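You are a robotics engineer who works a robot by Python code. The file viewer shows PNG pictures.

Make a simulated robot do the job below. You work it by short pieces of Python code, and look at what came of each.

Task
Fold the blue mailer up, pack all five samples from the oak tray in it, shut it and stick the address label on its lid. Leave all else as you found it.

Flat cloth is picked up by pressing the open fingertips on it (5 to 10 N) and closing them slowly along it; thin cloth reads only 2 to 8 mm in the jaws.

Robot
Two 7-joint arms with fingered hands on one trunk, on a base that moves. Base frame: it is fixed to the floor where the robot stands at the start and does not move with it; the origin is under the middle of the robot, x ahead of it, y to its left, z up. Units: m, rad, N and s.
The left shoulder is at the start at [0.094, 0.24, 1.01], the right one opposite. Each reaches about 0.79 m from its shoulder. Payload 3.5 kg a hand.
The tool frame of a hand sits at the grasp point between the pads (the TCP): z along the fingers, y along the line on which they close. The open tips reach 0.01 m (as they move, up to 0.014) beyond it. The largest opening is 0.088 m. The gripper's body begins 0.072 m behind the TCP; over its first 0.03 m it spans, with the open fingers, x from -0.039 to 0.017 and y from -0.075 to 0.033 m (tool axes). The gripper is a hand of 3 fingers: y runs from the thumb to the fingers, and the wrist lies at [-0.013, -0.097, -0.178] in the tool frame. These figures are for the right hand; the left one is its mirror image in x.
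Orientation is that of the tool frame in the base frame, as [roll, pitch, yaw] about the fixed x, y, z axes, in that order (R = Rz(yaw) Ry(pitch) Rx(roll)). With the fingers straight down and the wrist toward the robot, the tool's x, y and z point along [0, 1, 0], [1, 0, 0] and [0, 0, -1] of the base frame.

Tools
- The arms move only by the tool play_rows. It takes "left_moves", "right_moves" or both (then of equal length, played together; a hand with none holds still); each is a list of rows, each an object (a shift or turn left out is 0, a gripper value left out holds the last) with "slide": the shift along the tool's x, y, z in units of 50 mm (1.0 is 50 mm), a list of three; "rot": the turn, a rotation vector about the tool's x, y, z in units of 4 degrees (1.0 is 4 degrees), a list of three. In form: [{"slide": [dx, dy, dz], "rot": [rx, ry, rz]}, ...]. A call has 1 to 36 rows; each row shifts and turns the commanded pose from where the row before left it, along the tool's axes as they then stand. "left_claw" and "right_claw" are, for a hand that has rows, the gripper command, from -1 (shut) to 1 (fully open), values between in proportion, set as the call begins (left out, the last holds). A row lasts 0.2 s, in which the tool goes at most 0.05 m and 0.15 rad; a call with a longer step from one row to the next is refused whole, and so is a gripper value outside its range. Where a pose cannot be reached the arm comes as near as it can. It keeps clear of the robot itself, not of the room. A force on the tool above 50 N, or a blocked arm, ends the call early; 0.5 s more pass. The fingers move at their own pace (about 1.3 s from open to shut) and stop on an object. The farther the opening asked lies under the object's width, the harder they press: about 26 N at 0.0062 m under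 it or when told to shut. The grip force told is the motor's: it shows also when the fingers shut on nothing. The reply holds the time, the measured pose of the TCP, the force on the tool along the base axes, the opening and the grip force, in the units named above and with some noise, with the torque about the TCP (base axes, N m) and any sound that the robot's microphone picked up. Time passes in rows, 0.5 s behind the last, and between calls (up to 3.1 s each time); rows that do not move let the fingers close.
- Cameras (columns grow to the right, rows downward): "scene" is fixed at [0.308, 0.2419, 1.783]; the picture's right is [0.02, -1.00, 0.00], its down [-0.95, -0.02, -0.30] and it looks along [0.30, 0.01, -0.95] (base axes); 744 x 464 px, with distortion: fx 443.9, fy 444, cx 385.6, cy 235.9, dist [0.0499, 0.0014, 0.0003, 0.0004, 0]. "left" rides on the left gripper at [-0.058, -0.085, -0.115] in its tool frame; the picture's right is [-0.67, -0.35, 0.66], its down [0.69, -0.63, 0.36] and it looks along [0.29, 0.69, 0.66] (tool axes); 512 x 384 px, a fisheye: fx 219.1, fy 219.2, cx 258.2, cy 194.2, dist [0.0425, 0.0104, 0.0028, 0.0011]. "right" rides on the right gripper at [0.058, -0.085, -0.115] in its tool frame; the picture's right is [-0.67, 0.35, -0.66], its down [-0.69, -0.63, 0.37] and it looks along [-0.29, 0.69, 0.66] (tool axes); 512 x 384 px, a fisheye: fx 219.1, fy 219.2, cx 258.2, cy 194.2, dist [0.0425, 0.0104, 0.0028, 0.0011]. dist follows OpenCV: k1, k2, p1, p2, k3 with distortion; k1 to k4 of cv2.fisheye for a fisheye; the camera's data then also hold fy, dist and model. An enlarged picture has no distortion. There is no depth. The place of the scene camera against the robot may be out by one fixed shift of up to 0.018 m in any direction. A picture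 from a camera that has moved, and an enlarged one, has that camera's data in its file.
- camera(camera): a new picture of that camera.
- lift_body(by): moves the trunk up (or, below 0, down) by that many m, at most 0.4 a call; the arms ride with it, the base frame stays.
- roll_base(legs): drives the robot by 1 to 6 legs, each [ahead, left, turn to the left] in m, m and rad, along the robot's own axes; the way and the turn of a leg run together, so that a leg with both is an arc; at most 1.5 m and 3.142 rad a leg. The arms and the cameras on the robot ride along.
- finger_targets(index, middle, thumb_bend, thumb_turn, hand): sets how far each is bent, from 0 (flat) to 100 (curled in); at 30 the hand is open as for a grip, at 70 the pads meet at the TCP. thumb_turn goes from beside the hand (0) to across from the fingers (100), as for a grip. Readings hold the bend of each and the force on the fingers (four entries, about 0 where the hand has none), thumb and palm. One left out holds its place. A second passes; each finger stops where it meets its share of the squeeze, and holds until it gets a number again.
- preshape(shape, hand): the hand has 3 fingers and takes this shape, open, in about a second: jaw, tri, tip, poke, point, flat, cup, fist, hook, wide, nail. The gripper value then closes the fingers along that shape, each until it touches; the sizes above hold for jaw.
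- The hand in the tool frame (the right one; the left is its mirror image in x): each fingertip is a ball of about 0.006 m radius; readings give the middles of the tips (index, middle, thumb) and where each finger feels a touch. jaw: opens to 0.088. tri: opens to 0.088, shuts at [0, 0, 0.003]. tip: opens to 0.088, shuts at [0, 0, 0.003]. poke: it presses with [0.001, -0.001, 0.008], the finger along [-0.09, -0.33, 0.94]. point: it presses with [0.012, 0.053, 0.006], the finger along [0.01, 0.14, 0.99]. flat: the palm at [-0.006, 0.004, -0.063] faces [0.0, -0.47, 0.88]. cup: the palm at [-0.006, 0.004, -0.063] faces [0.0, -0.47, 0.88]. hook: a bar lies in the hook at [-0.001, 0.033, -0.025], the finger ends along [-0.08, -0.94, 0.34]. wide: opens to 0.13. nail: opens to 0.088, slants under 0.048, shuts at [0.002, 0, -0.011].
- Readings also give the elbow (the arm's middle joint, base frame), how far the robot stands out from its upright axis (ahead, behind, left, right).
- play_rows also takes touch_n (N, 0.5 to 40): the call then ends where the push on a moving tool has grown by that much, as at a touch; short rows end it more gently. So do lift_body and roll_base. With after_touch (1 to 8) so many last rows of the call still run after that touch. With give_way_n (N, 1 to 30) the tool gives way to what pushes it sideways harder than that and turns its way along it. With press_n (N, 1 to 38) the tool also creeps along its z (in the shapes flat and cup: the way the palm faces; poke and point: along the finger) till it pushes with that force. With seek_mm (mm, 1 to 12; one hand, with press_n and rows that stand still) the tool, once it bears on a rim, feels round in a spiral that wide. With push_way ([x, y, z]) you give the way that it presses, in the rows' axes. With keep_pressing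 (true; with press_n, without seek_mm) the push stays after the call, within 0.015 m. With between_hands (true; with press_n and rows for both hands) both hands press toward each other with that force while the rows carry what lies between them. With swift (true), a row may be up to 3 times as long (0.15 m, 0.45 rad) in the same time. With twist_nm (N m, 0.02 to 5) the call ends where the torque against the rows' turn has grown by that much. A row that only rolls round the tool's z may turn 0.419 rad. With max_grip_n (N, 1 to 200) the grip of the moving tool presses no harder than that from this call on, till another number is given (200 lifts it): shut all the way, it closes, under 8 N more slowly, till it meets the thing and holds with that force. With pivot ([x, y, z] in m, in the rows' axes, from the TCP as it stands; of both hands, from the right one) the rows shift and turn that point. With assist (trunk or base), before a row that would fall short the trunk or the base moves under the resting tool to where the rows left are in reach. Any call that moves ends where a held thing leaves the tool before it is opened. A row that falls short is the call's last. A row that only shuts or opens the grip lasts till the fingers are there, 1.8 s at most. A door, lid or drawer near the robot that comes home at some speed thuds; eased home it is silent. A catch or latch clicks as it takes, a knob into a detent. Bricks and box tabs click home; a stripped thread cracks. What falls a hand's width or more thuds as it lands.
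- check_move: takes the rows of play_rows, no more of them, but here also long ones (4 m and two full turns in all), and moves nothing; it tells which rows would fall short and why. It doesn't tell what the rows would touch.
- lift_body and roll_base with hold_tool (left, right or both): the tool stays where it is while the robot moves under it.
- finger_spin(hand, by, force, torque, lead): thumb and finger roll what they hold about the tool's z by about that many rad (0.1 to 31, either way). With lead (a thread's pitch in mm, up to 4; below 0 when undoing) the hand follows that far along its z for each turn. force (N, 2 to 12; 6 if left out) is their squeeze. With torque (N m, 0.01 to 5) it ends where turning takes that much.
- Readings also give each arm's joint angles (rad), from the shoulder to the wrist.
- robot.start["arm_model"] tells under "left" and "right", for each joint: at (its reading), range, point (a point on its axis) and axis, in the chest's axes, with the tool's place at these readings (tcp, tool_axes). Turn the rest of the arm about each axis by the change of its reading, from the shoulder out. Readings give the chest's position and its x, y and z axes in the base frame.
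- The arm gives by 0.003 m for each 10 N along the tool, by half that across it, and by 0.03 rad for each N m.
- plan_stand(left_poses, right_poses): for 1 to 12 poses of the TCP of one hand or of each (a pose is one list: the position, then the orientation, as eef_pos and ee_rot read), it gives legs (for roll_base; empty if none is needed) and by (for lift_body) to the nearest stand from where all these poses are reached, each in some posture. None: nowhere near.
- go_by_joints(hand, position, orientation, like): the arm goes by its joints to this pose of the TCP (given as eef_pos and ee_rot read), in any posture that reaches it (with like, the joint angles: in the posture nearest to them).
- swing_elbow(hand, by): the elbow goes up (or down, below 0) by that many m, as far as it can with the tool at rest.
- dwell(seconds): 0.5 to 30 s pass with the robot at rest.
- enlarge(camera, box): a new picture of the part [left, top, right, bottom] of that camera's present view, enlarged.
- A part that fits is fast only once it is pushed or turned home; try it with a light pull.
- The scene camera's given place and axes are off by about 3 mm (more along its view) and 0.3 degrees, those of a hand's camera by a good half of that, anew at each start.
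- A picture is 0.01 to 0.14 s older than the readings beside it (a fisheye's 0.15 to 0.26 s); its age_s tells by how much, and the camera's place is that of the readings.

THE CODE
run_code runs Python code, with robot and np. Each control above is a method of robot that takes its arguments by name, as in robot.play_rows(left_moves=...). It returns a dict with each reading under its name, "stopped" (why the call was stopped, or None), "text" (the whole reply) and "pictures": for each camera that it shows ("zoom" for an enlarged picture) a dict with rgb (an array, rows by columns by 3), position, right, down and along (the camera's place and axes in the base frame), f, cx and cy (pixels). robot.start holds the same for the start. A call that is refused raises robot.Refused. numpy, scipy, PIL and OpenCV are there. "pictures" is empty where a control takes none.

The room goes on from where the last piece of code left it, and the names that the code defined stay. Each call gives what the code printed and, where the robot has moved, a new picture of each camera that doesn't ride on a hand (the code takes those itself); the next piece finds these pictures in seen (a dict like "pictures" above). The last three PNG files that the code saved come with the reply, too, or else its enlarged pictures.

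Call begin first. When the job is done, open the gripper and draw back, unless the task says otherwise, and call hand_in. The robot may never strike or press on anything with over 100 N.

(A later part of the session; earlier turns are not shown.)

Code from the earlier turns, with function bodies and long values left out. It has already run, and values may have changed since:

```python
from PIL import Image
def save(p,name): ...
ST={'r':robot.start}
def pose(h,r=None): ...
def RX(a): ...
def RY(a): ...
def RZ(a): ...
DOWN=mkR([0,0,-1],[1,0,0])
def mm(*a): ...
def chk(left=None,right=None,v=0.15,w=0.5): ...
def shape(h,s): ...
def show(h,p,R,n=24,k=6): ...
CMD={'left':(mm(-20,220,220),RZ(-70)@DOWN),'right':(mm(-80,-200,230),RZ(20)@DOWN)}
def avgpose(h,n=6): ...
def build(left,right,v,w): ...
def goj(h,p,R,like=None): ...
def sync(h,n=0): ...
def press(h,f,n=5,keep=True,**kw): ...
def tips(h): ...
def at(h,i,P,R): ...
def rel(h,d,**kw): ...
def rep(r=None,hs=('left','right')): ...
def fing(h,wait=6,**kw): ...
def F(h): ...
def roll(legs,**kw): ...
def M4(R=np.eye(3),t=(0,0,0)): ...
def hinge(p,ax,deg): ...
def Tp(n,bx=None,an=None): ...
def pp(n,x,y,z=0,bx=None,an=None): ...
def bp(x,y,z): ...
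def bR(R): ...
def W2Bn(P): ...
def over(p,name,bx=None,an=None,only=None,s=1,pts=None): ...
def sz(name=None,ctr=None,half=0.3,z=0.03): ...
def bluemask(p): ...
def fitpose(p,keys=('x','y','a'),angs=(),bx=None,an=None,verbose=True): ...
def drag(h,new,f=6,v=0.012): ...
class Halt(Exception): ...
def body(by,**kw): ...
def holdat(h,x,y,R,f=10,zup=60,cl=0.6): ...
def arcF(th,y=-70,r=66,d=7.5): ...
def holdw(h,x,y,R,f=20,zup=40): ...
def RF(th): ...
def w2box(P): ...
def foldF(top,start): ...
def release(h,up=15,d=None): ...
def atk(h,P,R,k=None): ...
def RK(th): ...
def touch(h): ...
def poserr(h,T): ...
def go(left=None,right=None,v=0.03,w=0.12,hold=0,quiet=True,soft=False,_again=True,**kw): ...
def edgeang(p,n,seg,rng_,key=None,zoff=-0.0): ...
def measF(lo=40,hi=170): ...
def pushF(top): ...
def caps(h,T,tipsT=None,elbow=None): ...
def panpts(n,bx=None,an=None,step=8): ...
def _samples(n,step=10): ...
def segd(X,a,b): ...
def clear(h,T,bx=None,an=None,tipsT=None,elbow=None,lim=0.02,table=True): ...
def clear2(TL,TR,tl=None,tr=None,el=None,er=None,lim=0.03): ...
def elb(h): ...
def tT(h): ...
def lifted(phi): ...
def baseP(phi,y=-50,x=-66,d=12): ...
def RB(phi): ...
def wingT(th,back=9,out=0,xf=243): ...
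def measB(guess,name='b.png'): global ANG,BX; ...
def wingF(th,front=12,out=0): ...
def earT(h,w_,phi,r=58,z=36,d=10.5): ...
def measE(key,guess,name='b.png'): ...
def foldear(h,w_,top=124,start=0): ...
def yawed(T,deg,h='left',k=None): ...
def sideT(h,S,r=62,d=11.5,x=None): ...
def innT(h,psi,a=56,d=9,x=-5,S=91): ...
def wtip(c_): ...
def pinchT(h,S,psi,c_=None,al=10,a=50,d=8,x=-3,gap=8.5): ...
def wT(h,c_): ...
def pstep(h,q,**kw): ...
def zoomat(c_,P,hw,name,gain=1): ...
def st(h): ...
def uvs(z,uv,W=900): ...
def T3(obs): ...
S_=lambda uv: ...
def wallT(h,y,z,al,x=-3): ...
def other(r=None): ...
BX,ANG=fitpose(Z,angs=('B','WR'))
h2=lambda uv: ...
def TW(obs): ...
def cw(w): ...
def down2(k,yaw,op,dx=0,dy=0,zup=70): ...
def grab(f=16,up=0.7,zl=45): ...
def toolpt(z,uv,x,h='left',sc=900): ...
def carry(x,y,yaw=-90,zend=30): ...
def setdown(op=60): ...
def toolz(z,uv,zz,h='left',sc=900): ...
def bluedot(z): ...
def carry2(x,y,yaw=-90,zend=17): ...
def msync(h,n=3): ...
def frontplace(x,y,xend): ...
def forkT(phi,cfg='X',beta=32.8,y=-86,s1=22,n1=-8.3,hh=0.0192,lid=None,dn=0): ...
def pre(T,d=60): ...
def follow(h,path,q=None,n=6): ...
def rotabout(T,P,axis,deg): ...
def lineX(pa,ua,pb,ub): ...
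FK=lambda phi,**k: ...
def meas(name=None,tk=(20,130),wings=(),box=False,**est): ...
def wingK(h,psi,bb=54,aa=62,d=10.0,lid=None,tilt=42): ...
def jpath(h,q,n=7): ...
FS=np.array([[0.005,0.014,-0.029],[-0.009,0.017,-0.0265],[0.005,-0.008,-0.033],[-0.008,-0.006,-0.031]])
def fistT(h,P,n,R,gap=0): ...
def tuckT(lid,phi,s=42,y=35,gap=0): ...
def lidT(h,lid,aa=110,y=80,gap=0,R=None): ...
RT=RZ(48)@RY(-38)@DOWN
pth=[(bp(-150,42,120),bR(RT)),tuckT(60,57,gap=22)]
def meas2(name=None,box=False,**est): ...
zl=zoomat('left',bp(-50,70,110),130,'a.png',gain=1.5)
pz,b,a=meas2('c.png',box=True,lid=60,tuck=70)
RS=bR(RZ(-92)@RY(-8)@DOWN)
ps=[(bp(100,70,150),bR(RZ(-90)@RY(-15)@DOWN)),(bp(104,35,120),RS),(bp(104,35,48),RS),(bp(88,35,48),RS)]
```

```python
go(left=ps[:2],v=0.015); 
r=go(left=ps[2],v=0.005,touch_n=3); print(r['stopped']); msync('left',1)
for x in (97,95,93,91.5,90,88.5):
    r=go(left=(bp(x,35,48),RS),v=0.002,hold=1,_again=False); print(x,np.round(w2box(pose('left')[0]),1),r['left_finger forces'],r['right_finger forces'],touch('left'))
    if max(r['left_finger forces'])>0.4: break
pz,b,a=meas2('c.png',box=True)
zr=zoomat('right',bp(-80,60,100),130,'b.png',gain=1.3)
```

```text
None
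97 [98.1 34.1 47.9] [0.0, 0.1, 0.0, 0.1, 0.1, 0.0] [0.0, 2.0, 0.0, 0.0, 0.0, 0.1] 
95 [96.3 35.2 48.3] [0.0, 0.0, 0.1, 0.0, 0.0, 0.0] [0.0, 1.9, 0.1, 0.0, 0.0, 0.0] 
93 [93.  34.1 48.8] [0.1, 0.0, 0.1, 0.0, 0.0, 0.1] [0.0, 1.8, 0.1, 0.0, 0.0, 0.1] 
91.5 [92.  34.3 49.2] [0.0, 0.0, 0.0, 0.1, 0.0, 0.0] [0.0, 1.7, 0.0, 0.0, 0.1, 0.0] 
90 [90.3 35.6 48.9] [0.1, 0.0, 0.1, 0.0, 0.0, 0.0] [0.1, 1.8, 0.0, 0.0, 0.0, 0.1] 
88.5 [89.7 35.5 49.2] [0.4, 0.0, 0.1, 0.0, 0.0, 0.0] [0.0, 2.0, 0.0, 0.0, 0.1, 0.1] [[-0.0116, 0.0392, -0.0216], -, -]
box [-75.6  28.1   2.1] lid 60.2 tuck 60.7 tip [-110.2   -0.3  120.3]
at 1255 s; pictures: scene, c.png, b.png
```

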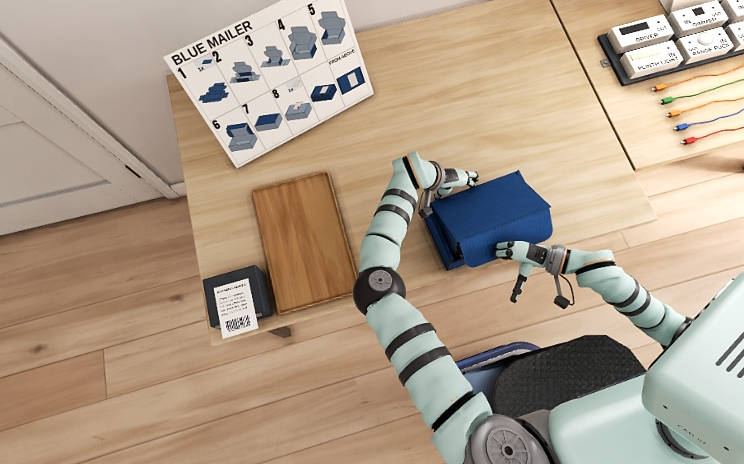

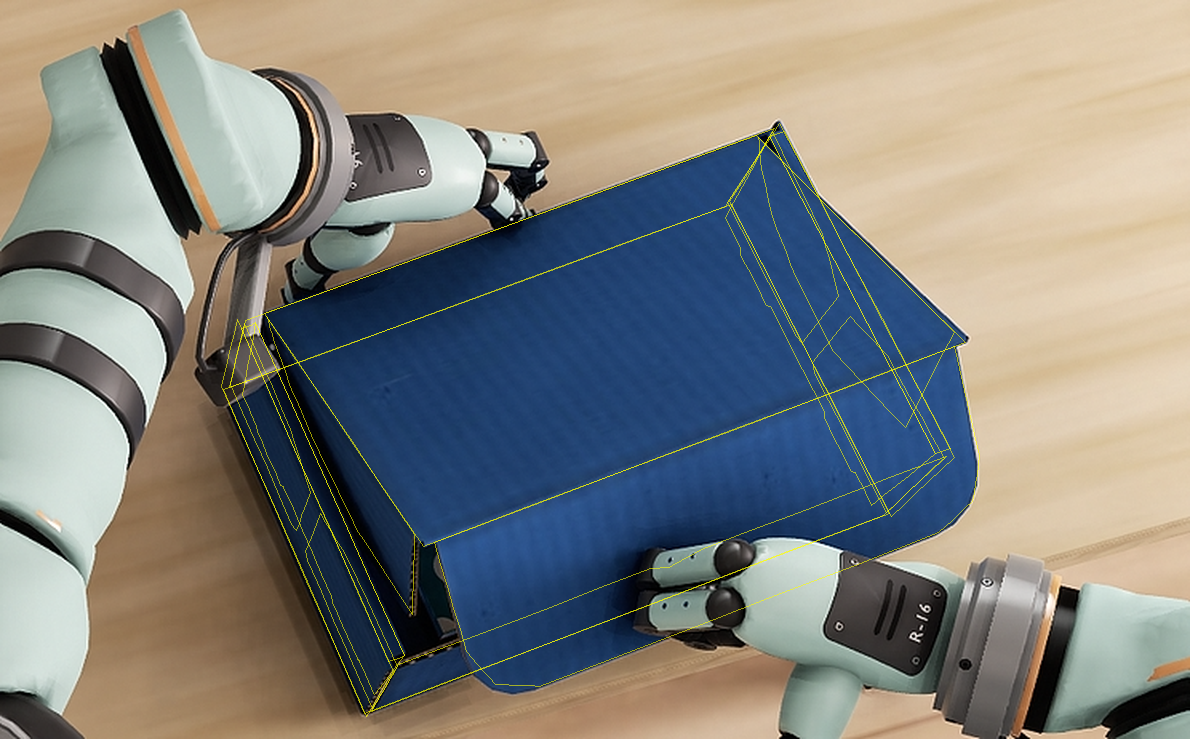

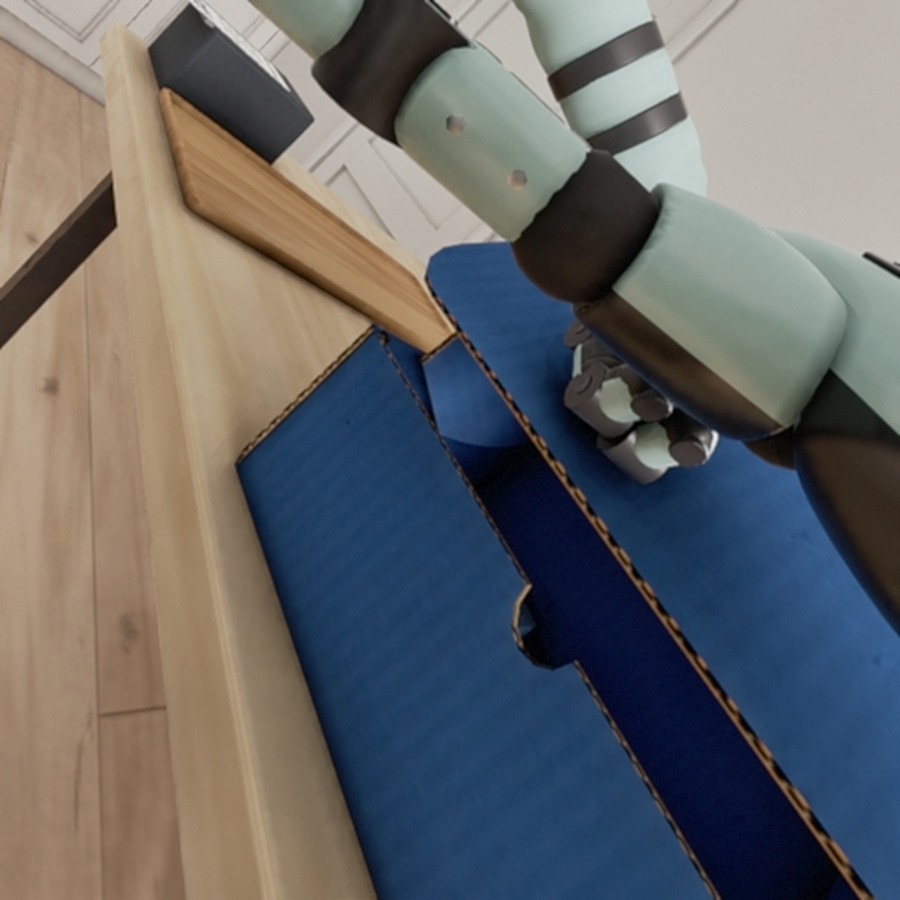

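```python
BX.update(x=b['x'],y=b['y'],a=b['a']); ANG.update(lid=60,tuck=62)
def knuck(an=None):
    p,R=pose('right'); C=p+R@FS[1]; M=np.linalg.inv(Tp('tuck',None,an)); c=(M@np.r_[C,1])[:3]*1000
    return np.round([c[0]-305,c[1],-c[2]-1.25-8.5],1)
msync('right',2); print('knuckle s,y,gap',knuck())
def tuckK(lid,phi,s,y):
    an=dict(ANG);an.update(lid=lid,tuck=phi)
    P=pp('tuck',305+s,y,-(1.25+8.5),an=an); R=bR(RT); return (P-R@FS[1],R)
s0,y0,g0=knuck()
for phi in (62,75,90,104): print(phi,np.round(w2box(tuckK(59.5,phi,s0,y0)[0]),1))
r=go(right=[tuckK(59.5,p_,s0,y0) for p_ in (68,75,82,90)],v=0.003,hold=1,soft=True); rep()
pz,b,a=meas2('c.png',box=True,tuck=88); print('knuckle',knuck(a))
zr=zoomat('right',bp(-80,60,100),130,'b.png',gain=1.3); over(zr,'a.png',b,a,s=1.7)
```

```text
knuckle s,y,gap [43.2 28.3 -4.7]
62 [-98.8  36.5 110.6]
75 [-94.5  36.5 101.6]
90 [-87.2  36.5  92.6]
104 [-78.5  36.5  86.2]
t 1261.2 
 l p=[12.8 66.7 49.7] z=[-0.01 -0.14 -0.99] y=[ 0.   -0.99  0.14] F=[ 3.6 -1.8  0.4] w=0.0778 gf=0.2 ff=[3.5, 0.0, 0.1, 0.0, 0.0, 0.0]
 r p=[-163.4   61.5   92.9] z=[ 0.4   0.48 -0.78] y=[0.5  0.6  0.62] F=[-5.6  1.2  1.2] w=0.0757 gf=2.1 ff=[0.0, 4.8, 0.0, 0.1, 0.0, 0.1]
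  left_touch: [[-0.0115, 0.0389, -0.0201], -, -]
  right_touch: [-, [-0.0118, 0.0183, -0.0212], -]
box [-74.6  28.    1.7] lid 60.4 tuck 80.2 tip [-94.8   0.5 102.3]
knuckle [41.2 28.3 -6.6]
at 1265 s; pictures: scene, c.png, b.png, a.png
```

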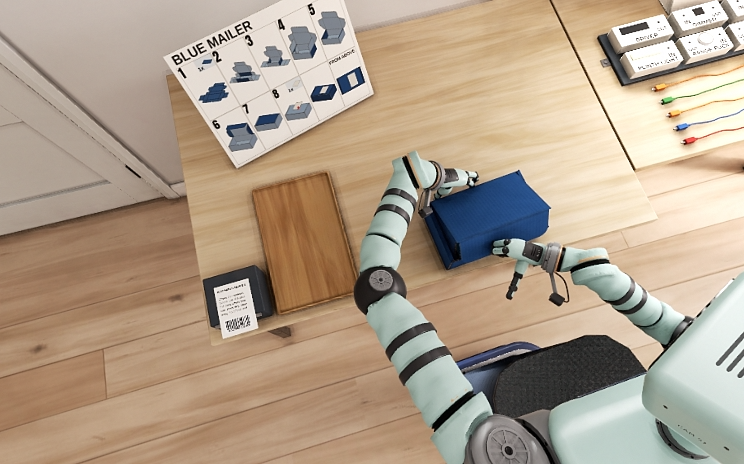

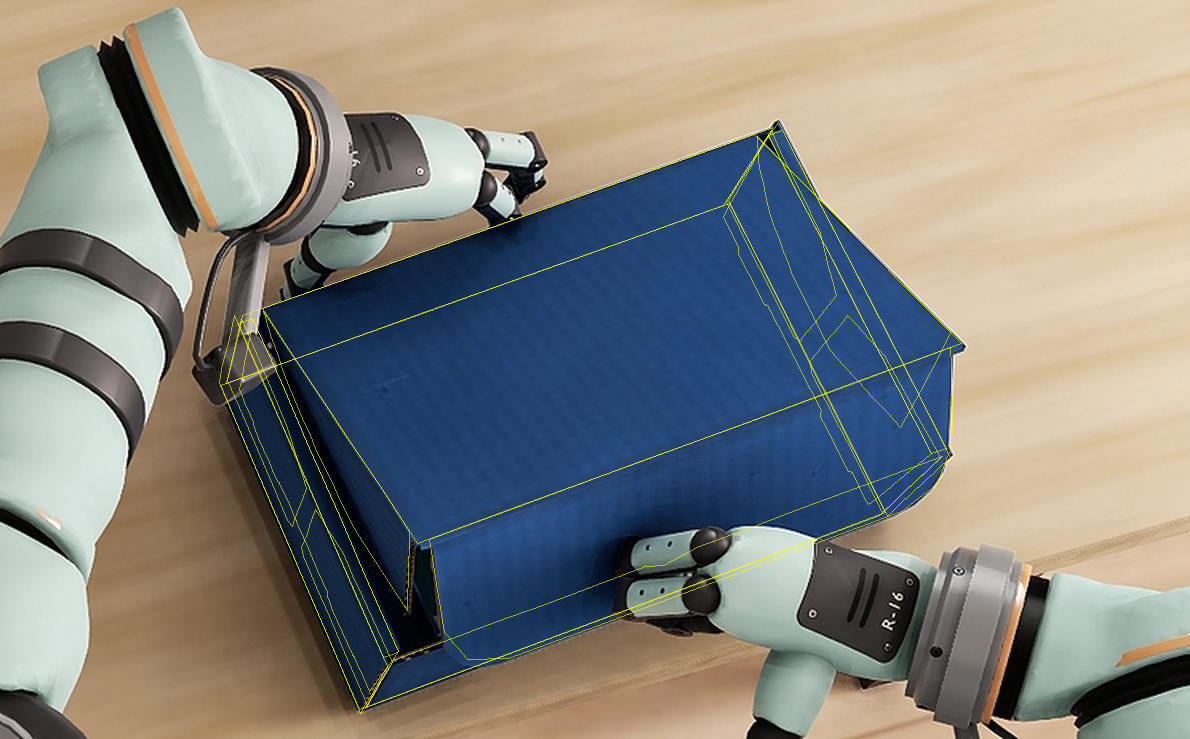

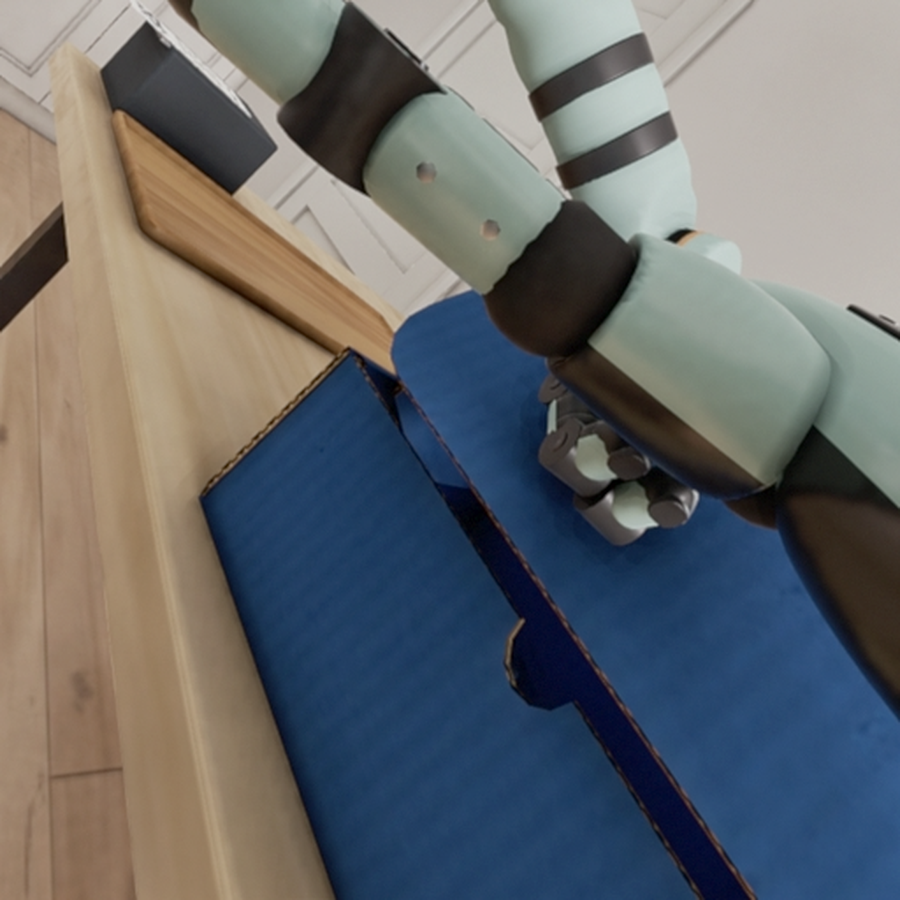

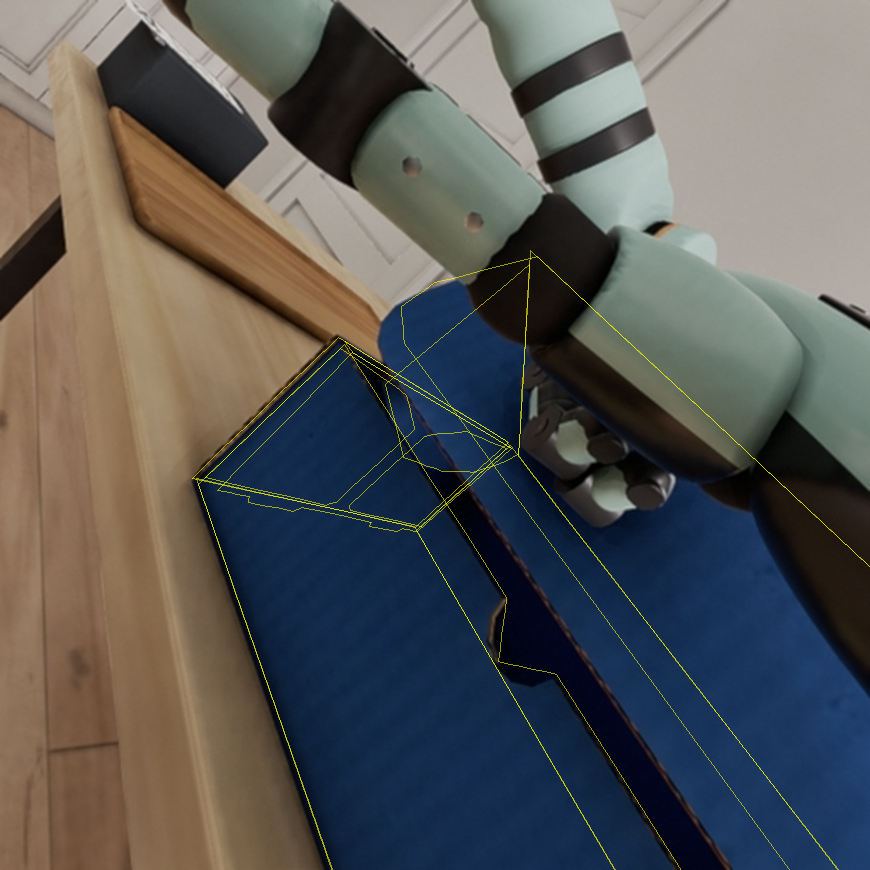

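```python
BX.update(x=b['x'],y=b['y'],a=b['a']); ANG.update(lid=a['lid'])
k=zr['rgb'].shape[1]/900
save(pz,'c.png'); im=Image.open('c.png'); im.crop((200,260,640,462)).resize((1320,606),Image.LANCZOS).save('c.png')
print('tip',lineX(pz,[(510/1.6,659/1.6),(590/1.6,628/1.6),(880/1.6,518/1.6)],zr,[(404*k,384*k),(752*k,893*k)]))
print('wall top',lineX(pz,[(402/1.6,660/1.6),(438/1.6,646/1.6)],zr,[(360*k,365*k),(520*k,615*k)]))
print(edgeang(zr,'tuck',[(372,-20),(372,70)],(70,110)))
```

```text
tip [[-94.9  79.9  93.8]
 [-94.5  46.1  93.7]
 [-93.9 -78.2  93.6]]
wall top [[-78.1 115.5  79.9]
 [-77.9 100.1  79.8]]
(82.0, 1.2)
at 1265 s; pictures: c.png
```

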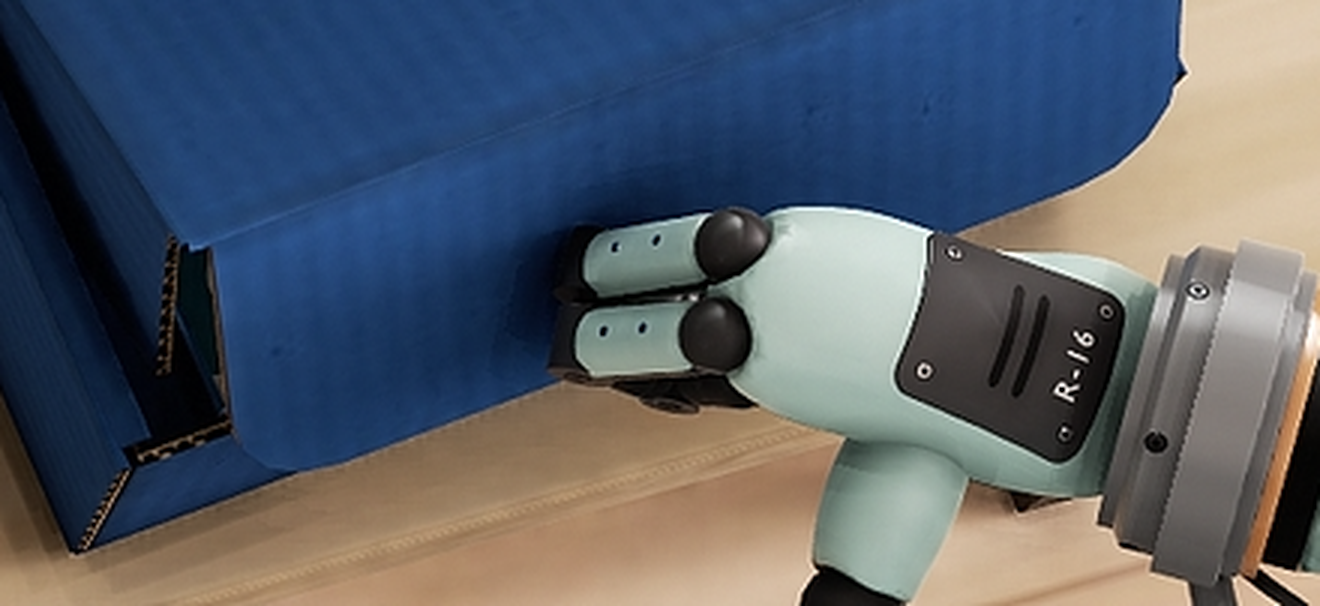

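```python
ANG.update(lid=62.7,tuck=83.6); msync('right',1); s0,y0,g0=knuck(); print(s0,y0,g0)
def tuckK(lid,phi,s,y,g=0):
    an=dict(ANG);an.update(lid=lid,tuck=phi)
    P=pp('tuck',305+s,y,-(1.25+8.5+g),an=an); R=bR(RT); return (P-R@FS[1],R)
r=go(right=[tuckK(l_,p_,s0,y0,g0) for l_,p_ in ((61.8,88),(61,93),(60.5,98))],v=0.003,hold=1,soft=True); rep()
pz=sz(half=0.16,ctr=bp(-60,20,100)); save(pz,'c.png'); Image.open('c.png').resize((1488,924),Image.LANCZOS).save('c.png')
zr=zoomat('right',bp(-80,60,100),130,'b.png',gain=1.3)
```

```text
35.4 27.9 -1.1
t 1268.5 
 l p=[12.6 67.3 47.8] z=[-0.   -0.14 -0.99] y=[ 0.   -0.99  0.14] F=[ 4.9  0.8 -0.5] w=0.0773 gf=0.2 ff=[3.8, 0.0, 0.0, 0.0, 0.1, 0.0]
 r p=[-155.7   63.5   92.3] z=[ 0.4   0.47 -0.79] y=[0.51 0.6  0.61] F=[-4.  -0.2  2. ] w=0.0757 gf=1.8 ff=[0.0, 4.6, 0.0, 0.1, 0.0, 0.0]
  left_touch: [[-0.0105, 0.0398, -0.0201], -, -]
  right_touch: [-, [-0.0127, 0.0201, -0.0222], -]
at 1272 s; pictures: scene, c.png, b.png
```

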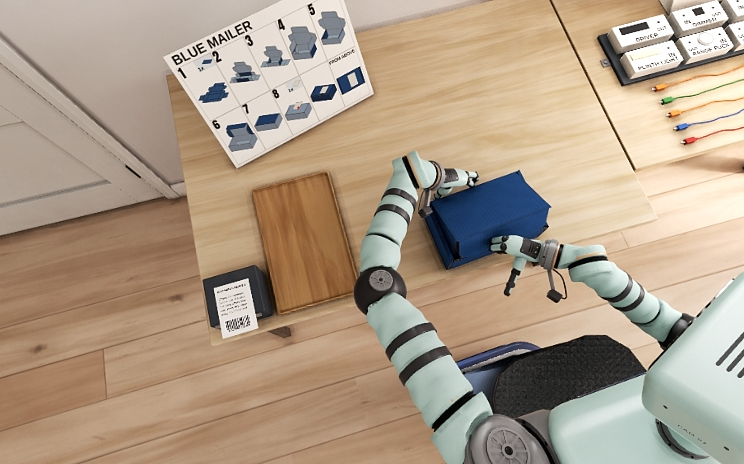

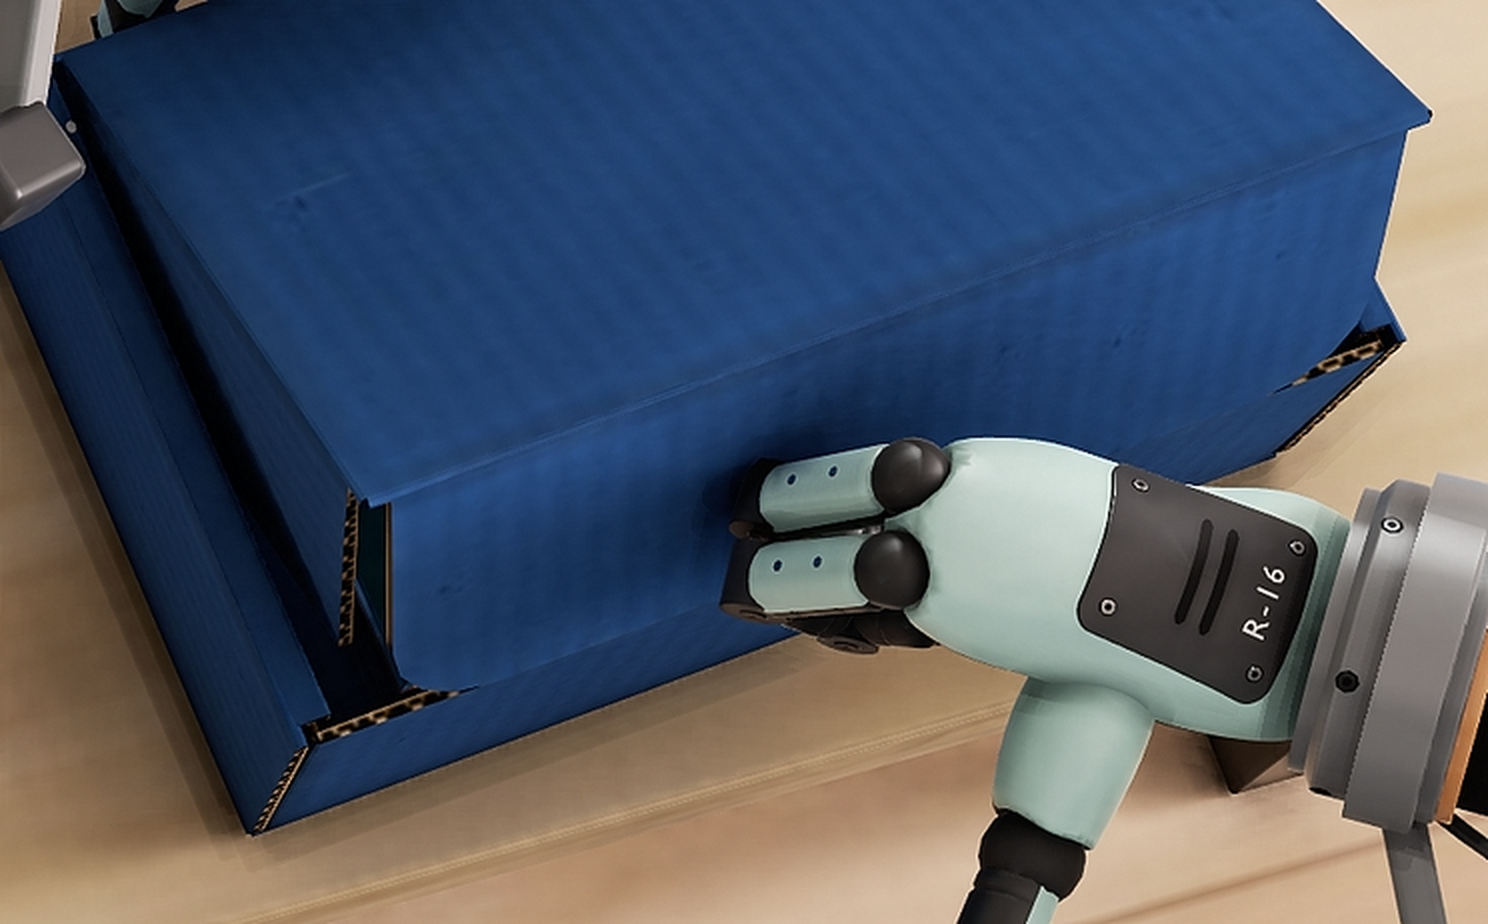

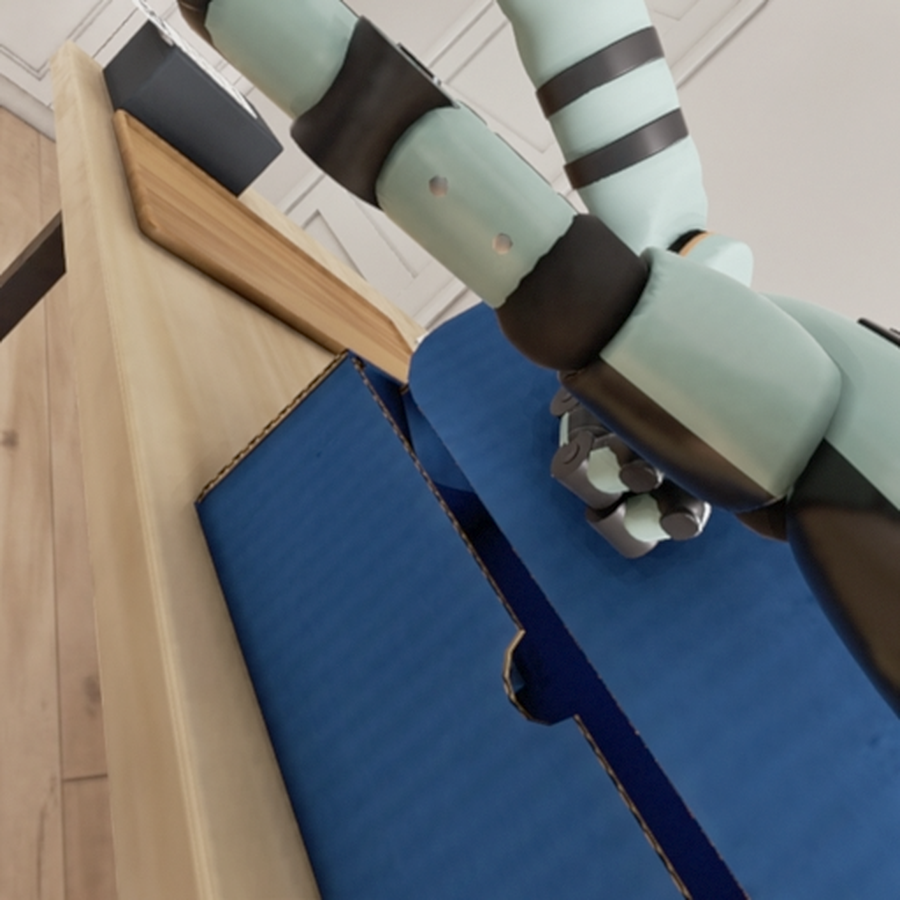

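```python
k=zr['rgb'].shape[1]/900
def tipsolve(x,z,L=67):
    dx=77-x; dz=z-80; r_=np.hypot(dx,dz); phi=np.degrees(np.arccos((r_**2-150**2-L**2)/(2*150*L)))
    d=np.degrees(np.arctan2(dz,dx)+np.arcsin(L*np.sin(np.radians(phi))/r_)); return 90-d,phi
tp=lineX(pz,[h2((482,687)),h2((1268,394))],zr,[(418*k,408*k),(748*k,898*k)]); print(tp)
print('wall',lineX(pz,[h2((330,732)),h2((1360,352))],zr,[(362*k,370*k),(520*k,626*k)]))
l_,p_=tipsolve(tp[:,0].mean()+1.1,tp[:,2].mean()-0.4); print(l_,p_)
ANG.update(lid=l_,tuck=p_); s0,y0,g0=knuck(); print(s0,y0,g0)
r=go(right=[tuckK(l_,q_,s0,y0,g0) for q_ in (p_+4,p_+7,105)],v=0.003,hold=1,soft=True); rep()
pz=sz(half=0.16,ctr=bp(-60,20,100)); save(pz,'c.png'); Image.open('c.png').resize((1488,924),Image.LANCZOS).save('c.png')
zr=zoomat('right',bp(-80,60,100),130,'b.png',gain=1.3)
```

```text
[[-80.7  86.4  89.7]
 [-80.8 -86.8  90.1]]
wall [[ -76.7  115.9   79.6]
 [ -77.2 -113.7   78.7]]
61.44414108820742 96.74146286579926
33.7 29.9 -1.2
t 1274.7 
 l p=[12.2 66.4 48.6] z=[-0.   -0.14 -0.99] y=[ 0.   -0.99  0.14] F=[ 2.6  0.5 -0.3] w=0.0785 gf=0.2 ff=[3.4, 0.1, 0.1, 0.0, 0.0, 0.0]
 r p=[-151.2   64.6   90.2] z=[ 0.4   0.47 -0.79] y=[0.51 0.6  0.61] F=[-4.2 -0.4  2.3] w=0.0757 gf=2.3 ff=[0.1, 4.5, 0.1, 0.0, 0.0, 0.0]
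  left_touch: [[-0.0111, 0.039, -0.0198], -, -]
  right_touch: [-, [-0.0123, 0.0222, -0.0211], -]
at 1278 s; pictures: scene, c.png, b.png
```

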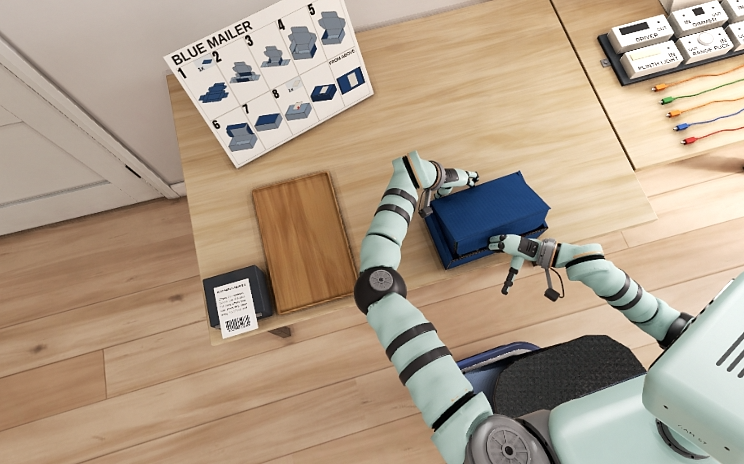

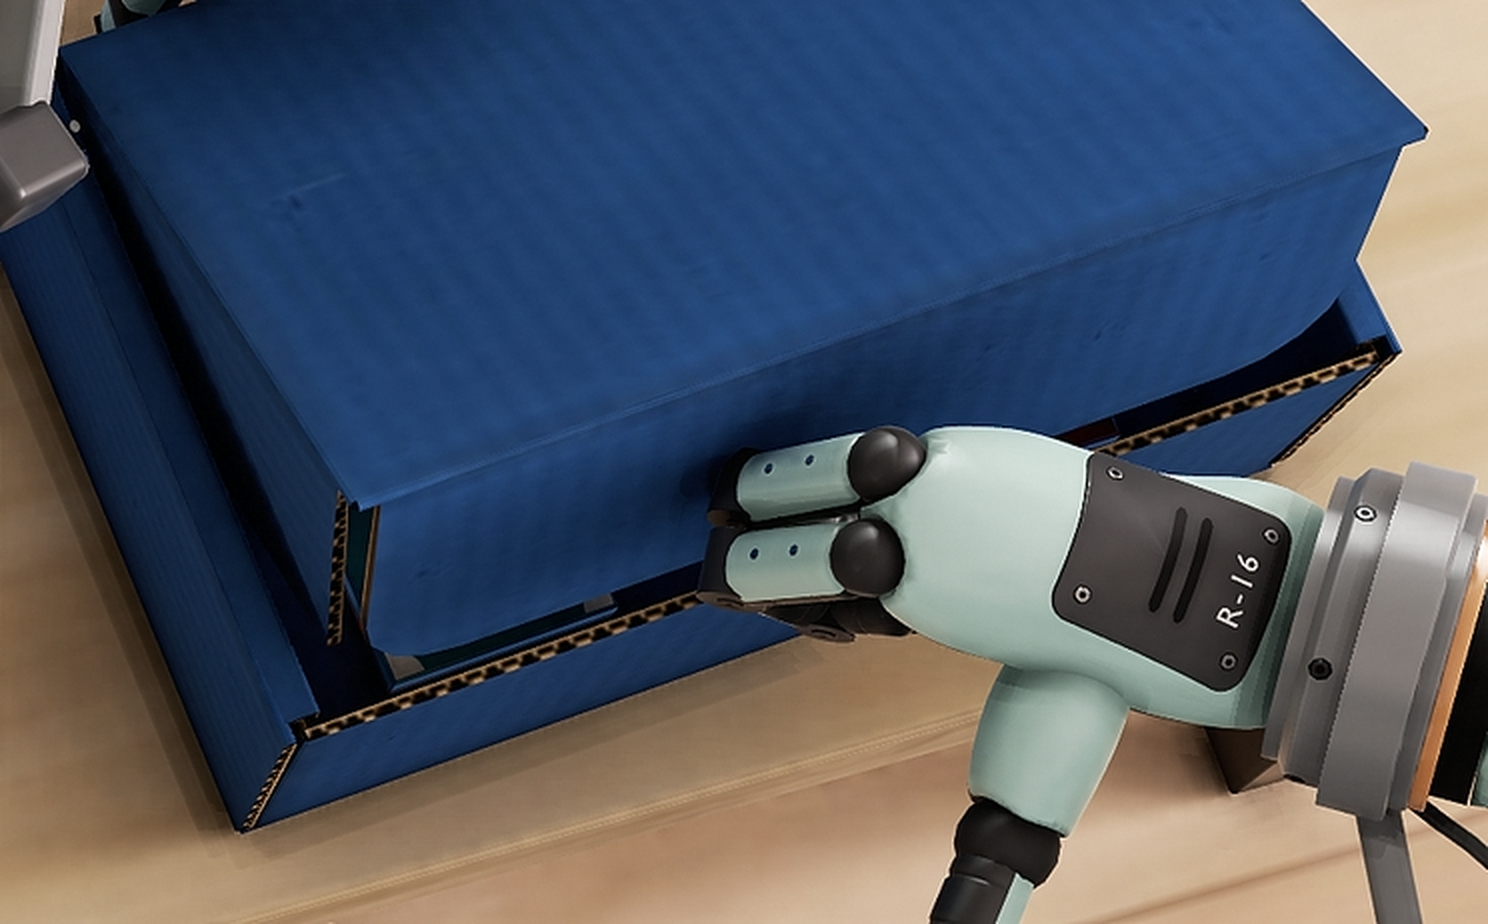

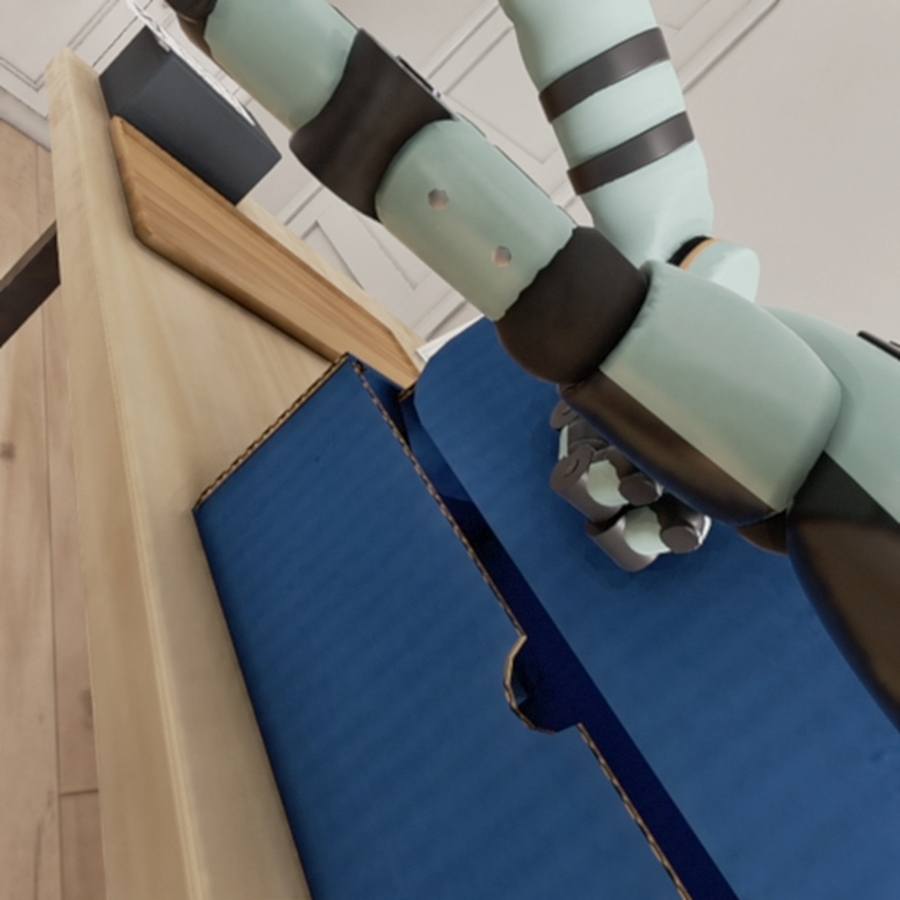

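```python
k=zr['rgb'].shape[1]/900
tp=lineX(pz,[h2((460,649)),h2((1255,362))],zr,[(424*k,422*k),(734*k,898*k)]); print(tp)
l_,p_=tipsolve(tp[:,0].mean()+1.1,tp[:,2].mean()-0.4); print(l_,p_)
ANG.update(lid=l_,tuck=p_); msync('right',1); s0,y0,g0=knuck(); print(s0,y0,g0)
for l2,q_ in ((l_+3,p_-0.3),(l_+6,p_-0.8),(71.5,p_-1.5)):
    r=go(right=tuckK(l2,q_,s0,y0,g0),v=0.003,hold=1,soft=True); print(round(l2,1),np.round(w2box(pose('right')[0]),1),r['right_finger forces'],np.round(F('right'),1),touch('right'))
    if max(r['right_finger forces'])>8: break
pz=sz(half=0.16,ctr=bp(-60,20,100)); save(pz,'c.png'); Image.open('c.png').resize((1488,924),Image.LANCZOS).save('c.png')
zr=zoomat('right',bp(-80,60,100),130,'b.png',gain=1.3)
```

```text
[[-71.6  86.7  87.4]
 [-72.7 -89.9  84.7]]
61.851948194814035 104.51659751287359
32.3 30.7 -1.8
64.9 [-78.   37.   81.6] [0.1, 3.0, 0.0, 0.1, 0.1, 0.1] [-3.4 -1.1  1.1] [-, [-0.0139, 0.022, -0.0233], -]
67.9 [-80.1  39.4  74.1] [0.1, 2.6, 0.0, 0.0, 0.1, 0.1] [-2.3  0.1  1. ] [-, [-0.0142, 0.022, -0.022], -]
71.5 [-80.7  38.6  63.8] [0.1, 2.3, 0.0, 0.0, 0.1, 0.1] [-3.   0.   1.8] [-, [-0.0138, 0.022, -0.0223], -]
at 1289 s; pictures: scene, c.png, b.png
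```

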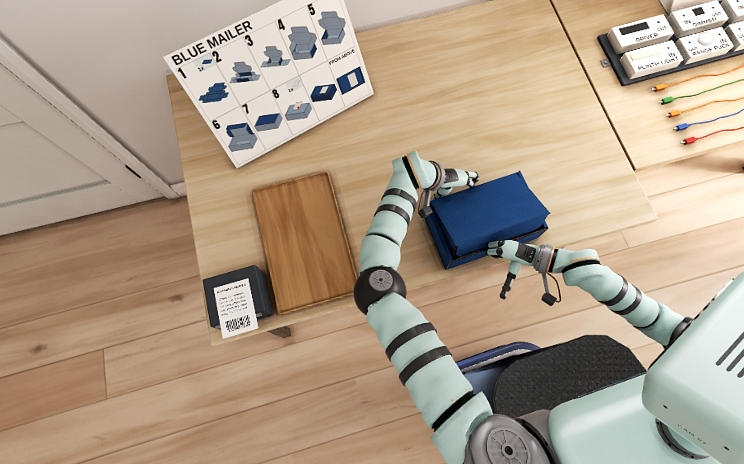

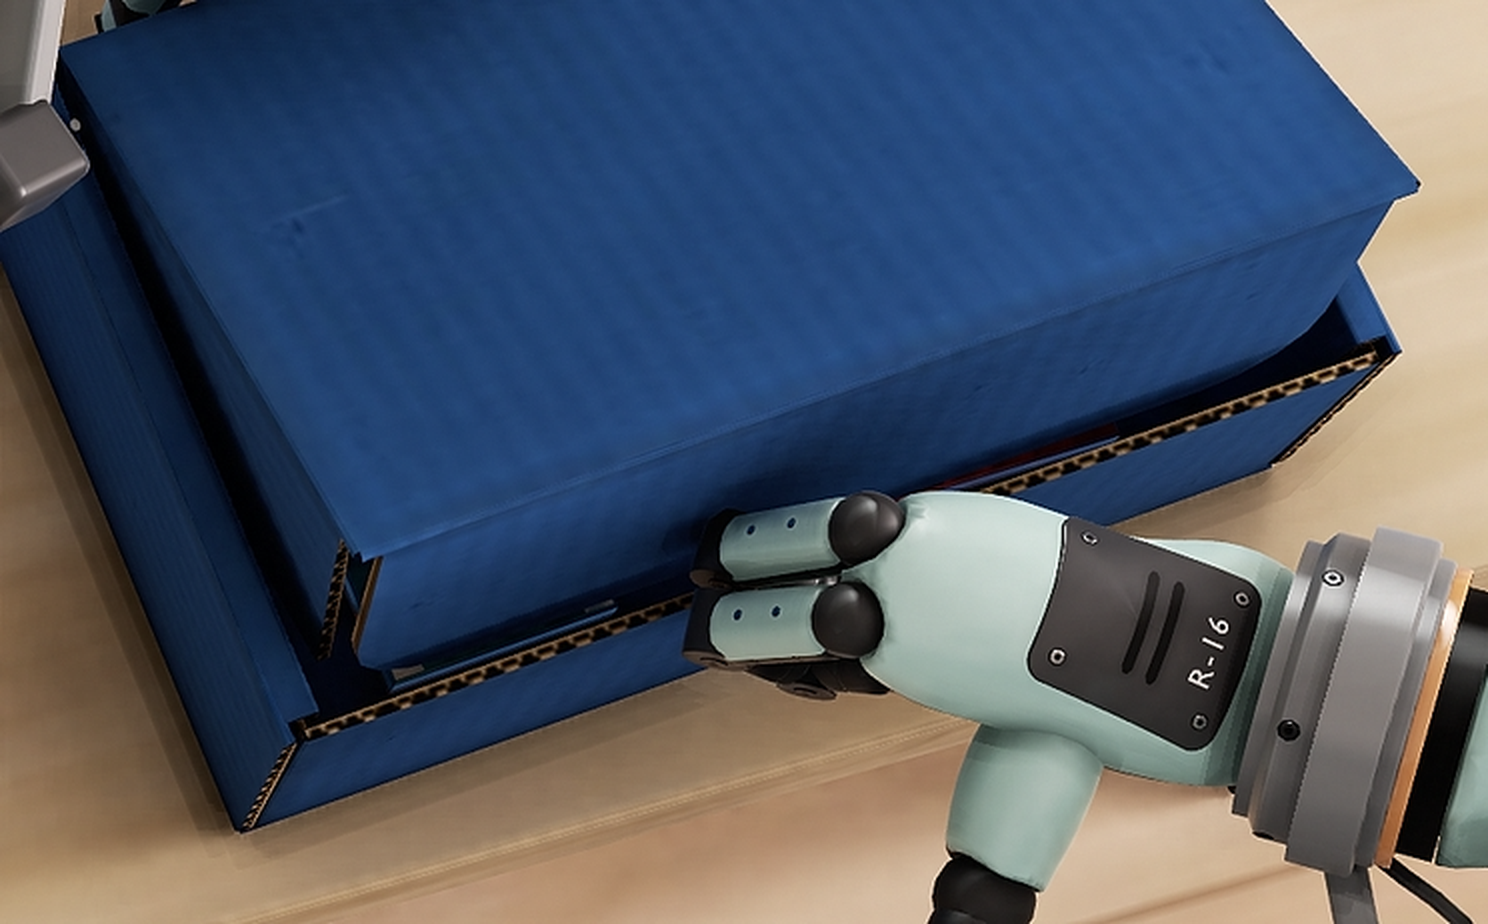

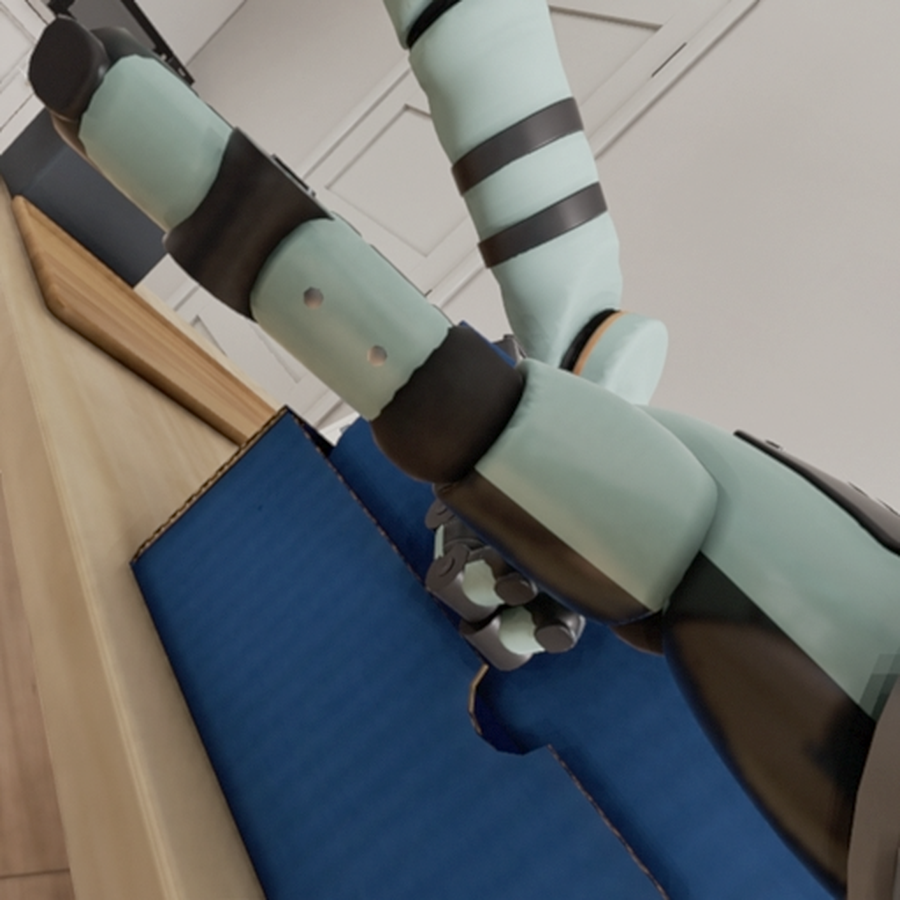

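```python
go(left=[(bp(100,35,52),RS),(bp(102,38,135),RS)],v=0.012,soft=True,left_claw=-0.2); rep()
go(left=(bp(-20,55,165),bR(RZ(-90)@RY(-5)@DOWN)),v=0.015,left_claw=-1,hold=3); rep()
pz,b,a=meas2('c.png',box=True,lid=69,tuck=103)
```

```text
t 1292.8 
 l p=[ 26.1  68.7 135.3] z=[-0.   -0.14 -0.99] y=[-0.   -0.99  0.14] F=[-0.4 -0.2 -0.2] w=0.0346 gf=0.1 ff=[0.0, 0.0, 0.0, 0.0, 0.1, 0.0]
 r p=[-156.5   64.5   63.8] z=[ 0.4   0.47 -0.79] y=[0.51 0.6  0.61] F=[-1.6 -0.7  1.2] w=0.0757 gf=0.7 ff=[0.1, 1.6, 0.0, 0.1, 0.1, 0.1]
  right_touch: [-, [-0.0139, 0.0204, -0.0215], -]
t 1295.3 
 l p=[-95.7  82.8 167.1] z=[ 0.   -0.09 -1.  ] y=[ 0.03 -1.    0.09] F=[0.2 0.8 0.8] w=0.0002 gf=25.8 ff=[0.0, 0.1, 0.0, 0.0, 0.0, 0.1]
 r p=[-156.3   64.7   63.7] z=[ 0.4   0.47 -0.79] y=[0.51 0.6  0.61] F=[-0.9 -0.2  1.1] w=0.0757 gf=0.8 ff=[0.0, 1.2, 0.1, 0.0, 0.1, 0.1]
  right_touch: [-, [-0.0135, 0.0211, -0.0217], -]
box [-71.4  28.5  -0.3] lid 63.5 tuck 112.8 tip [-58.3   2.6  80.2]
at 1295 s; pictures: scene, c.png
```

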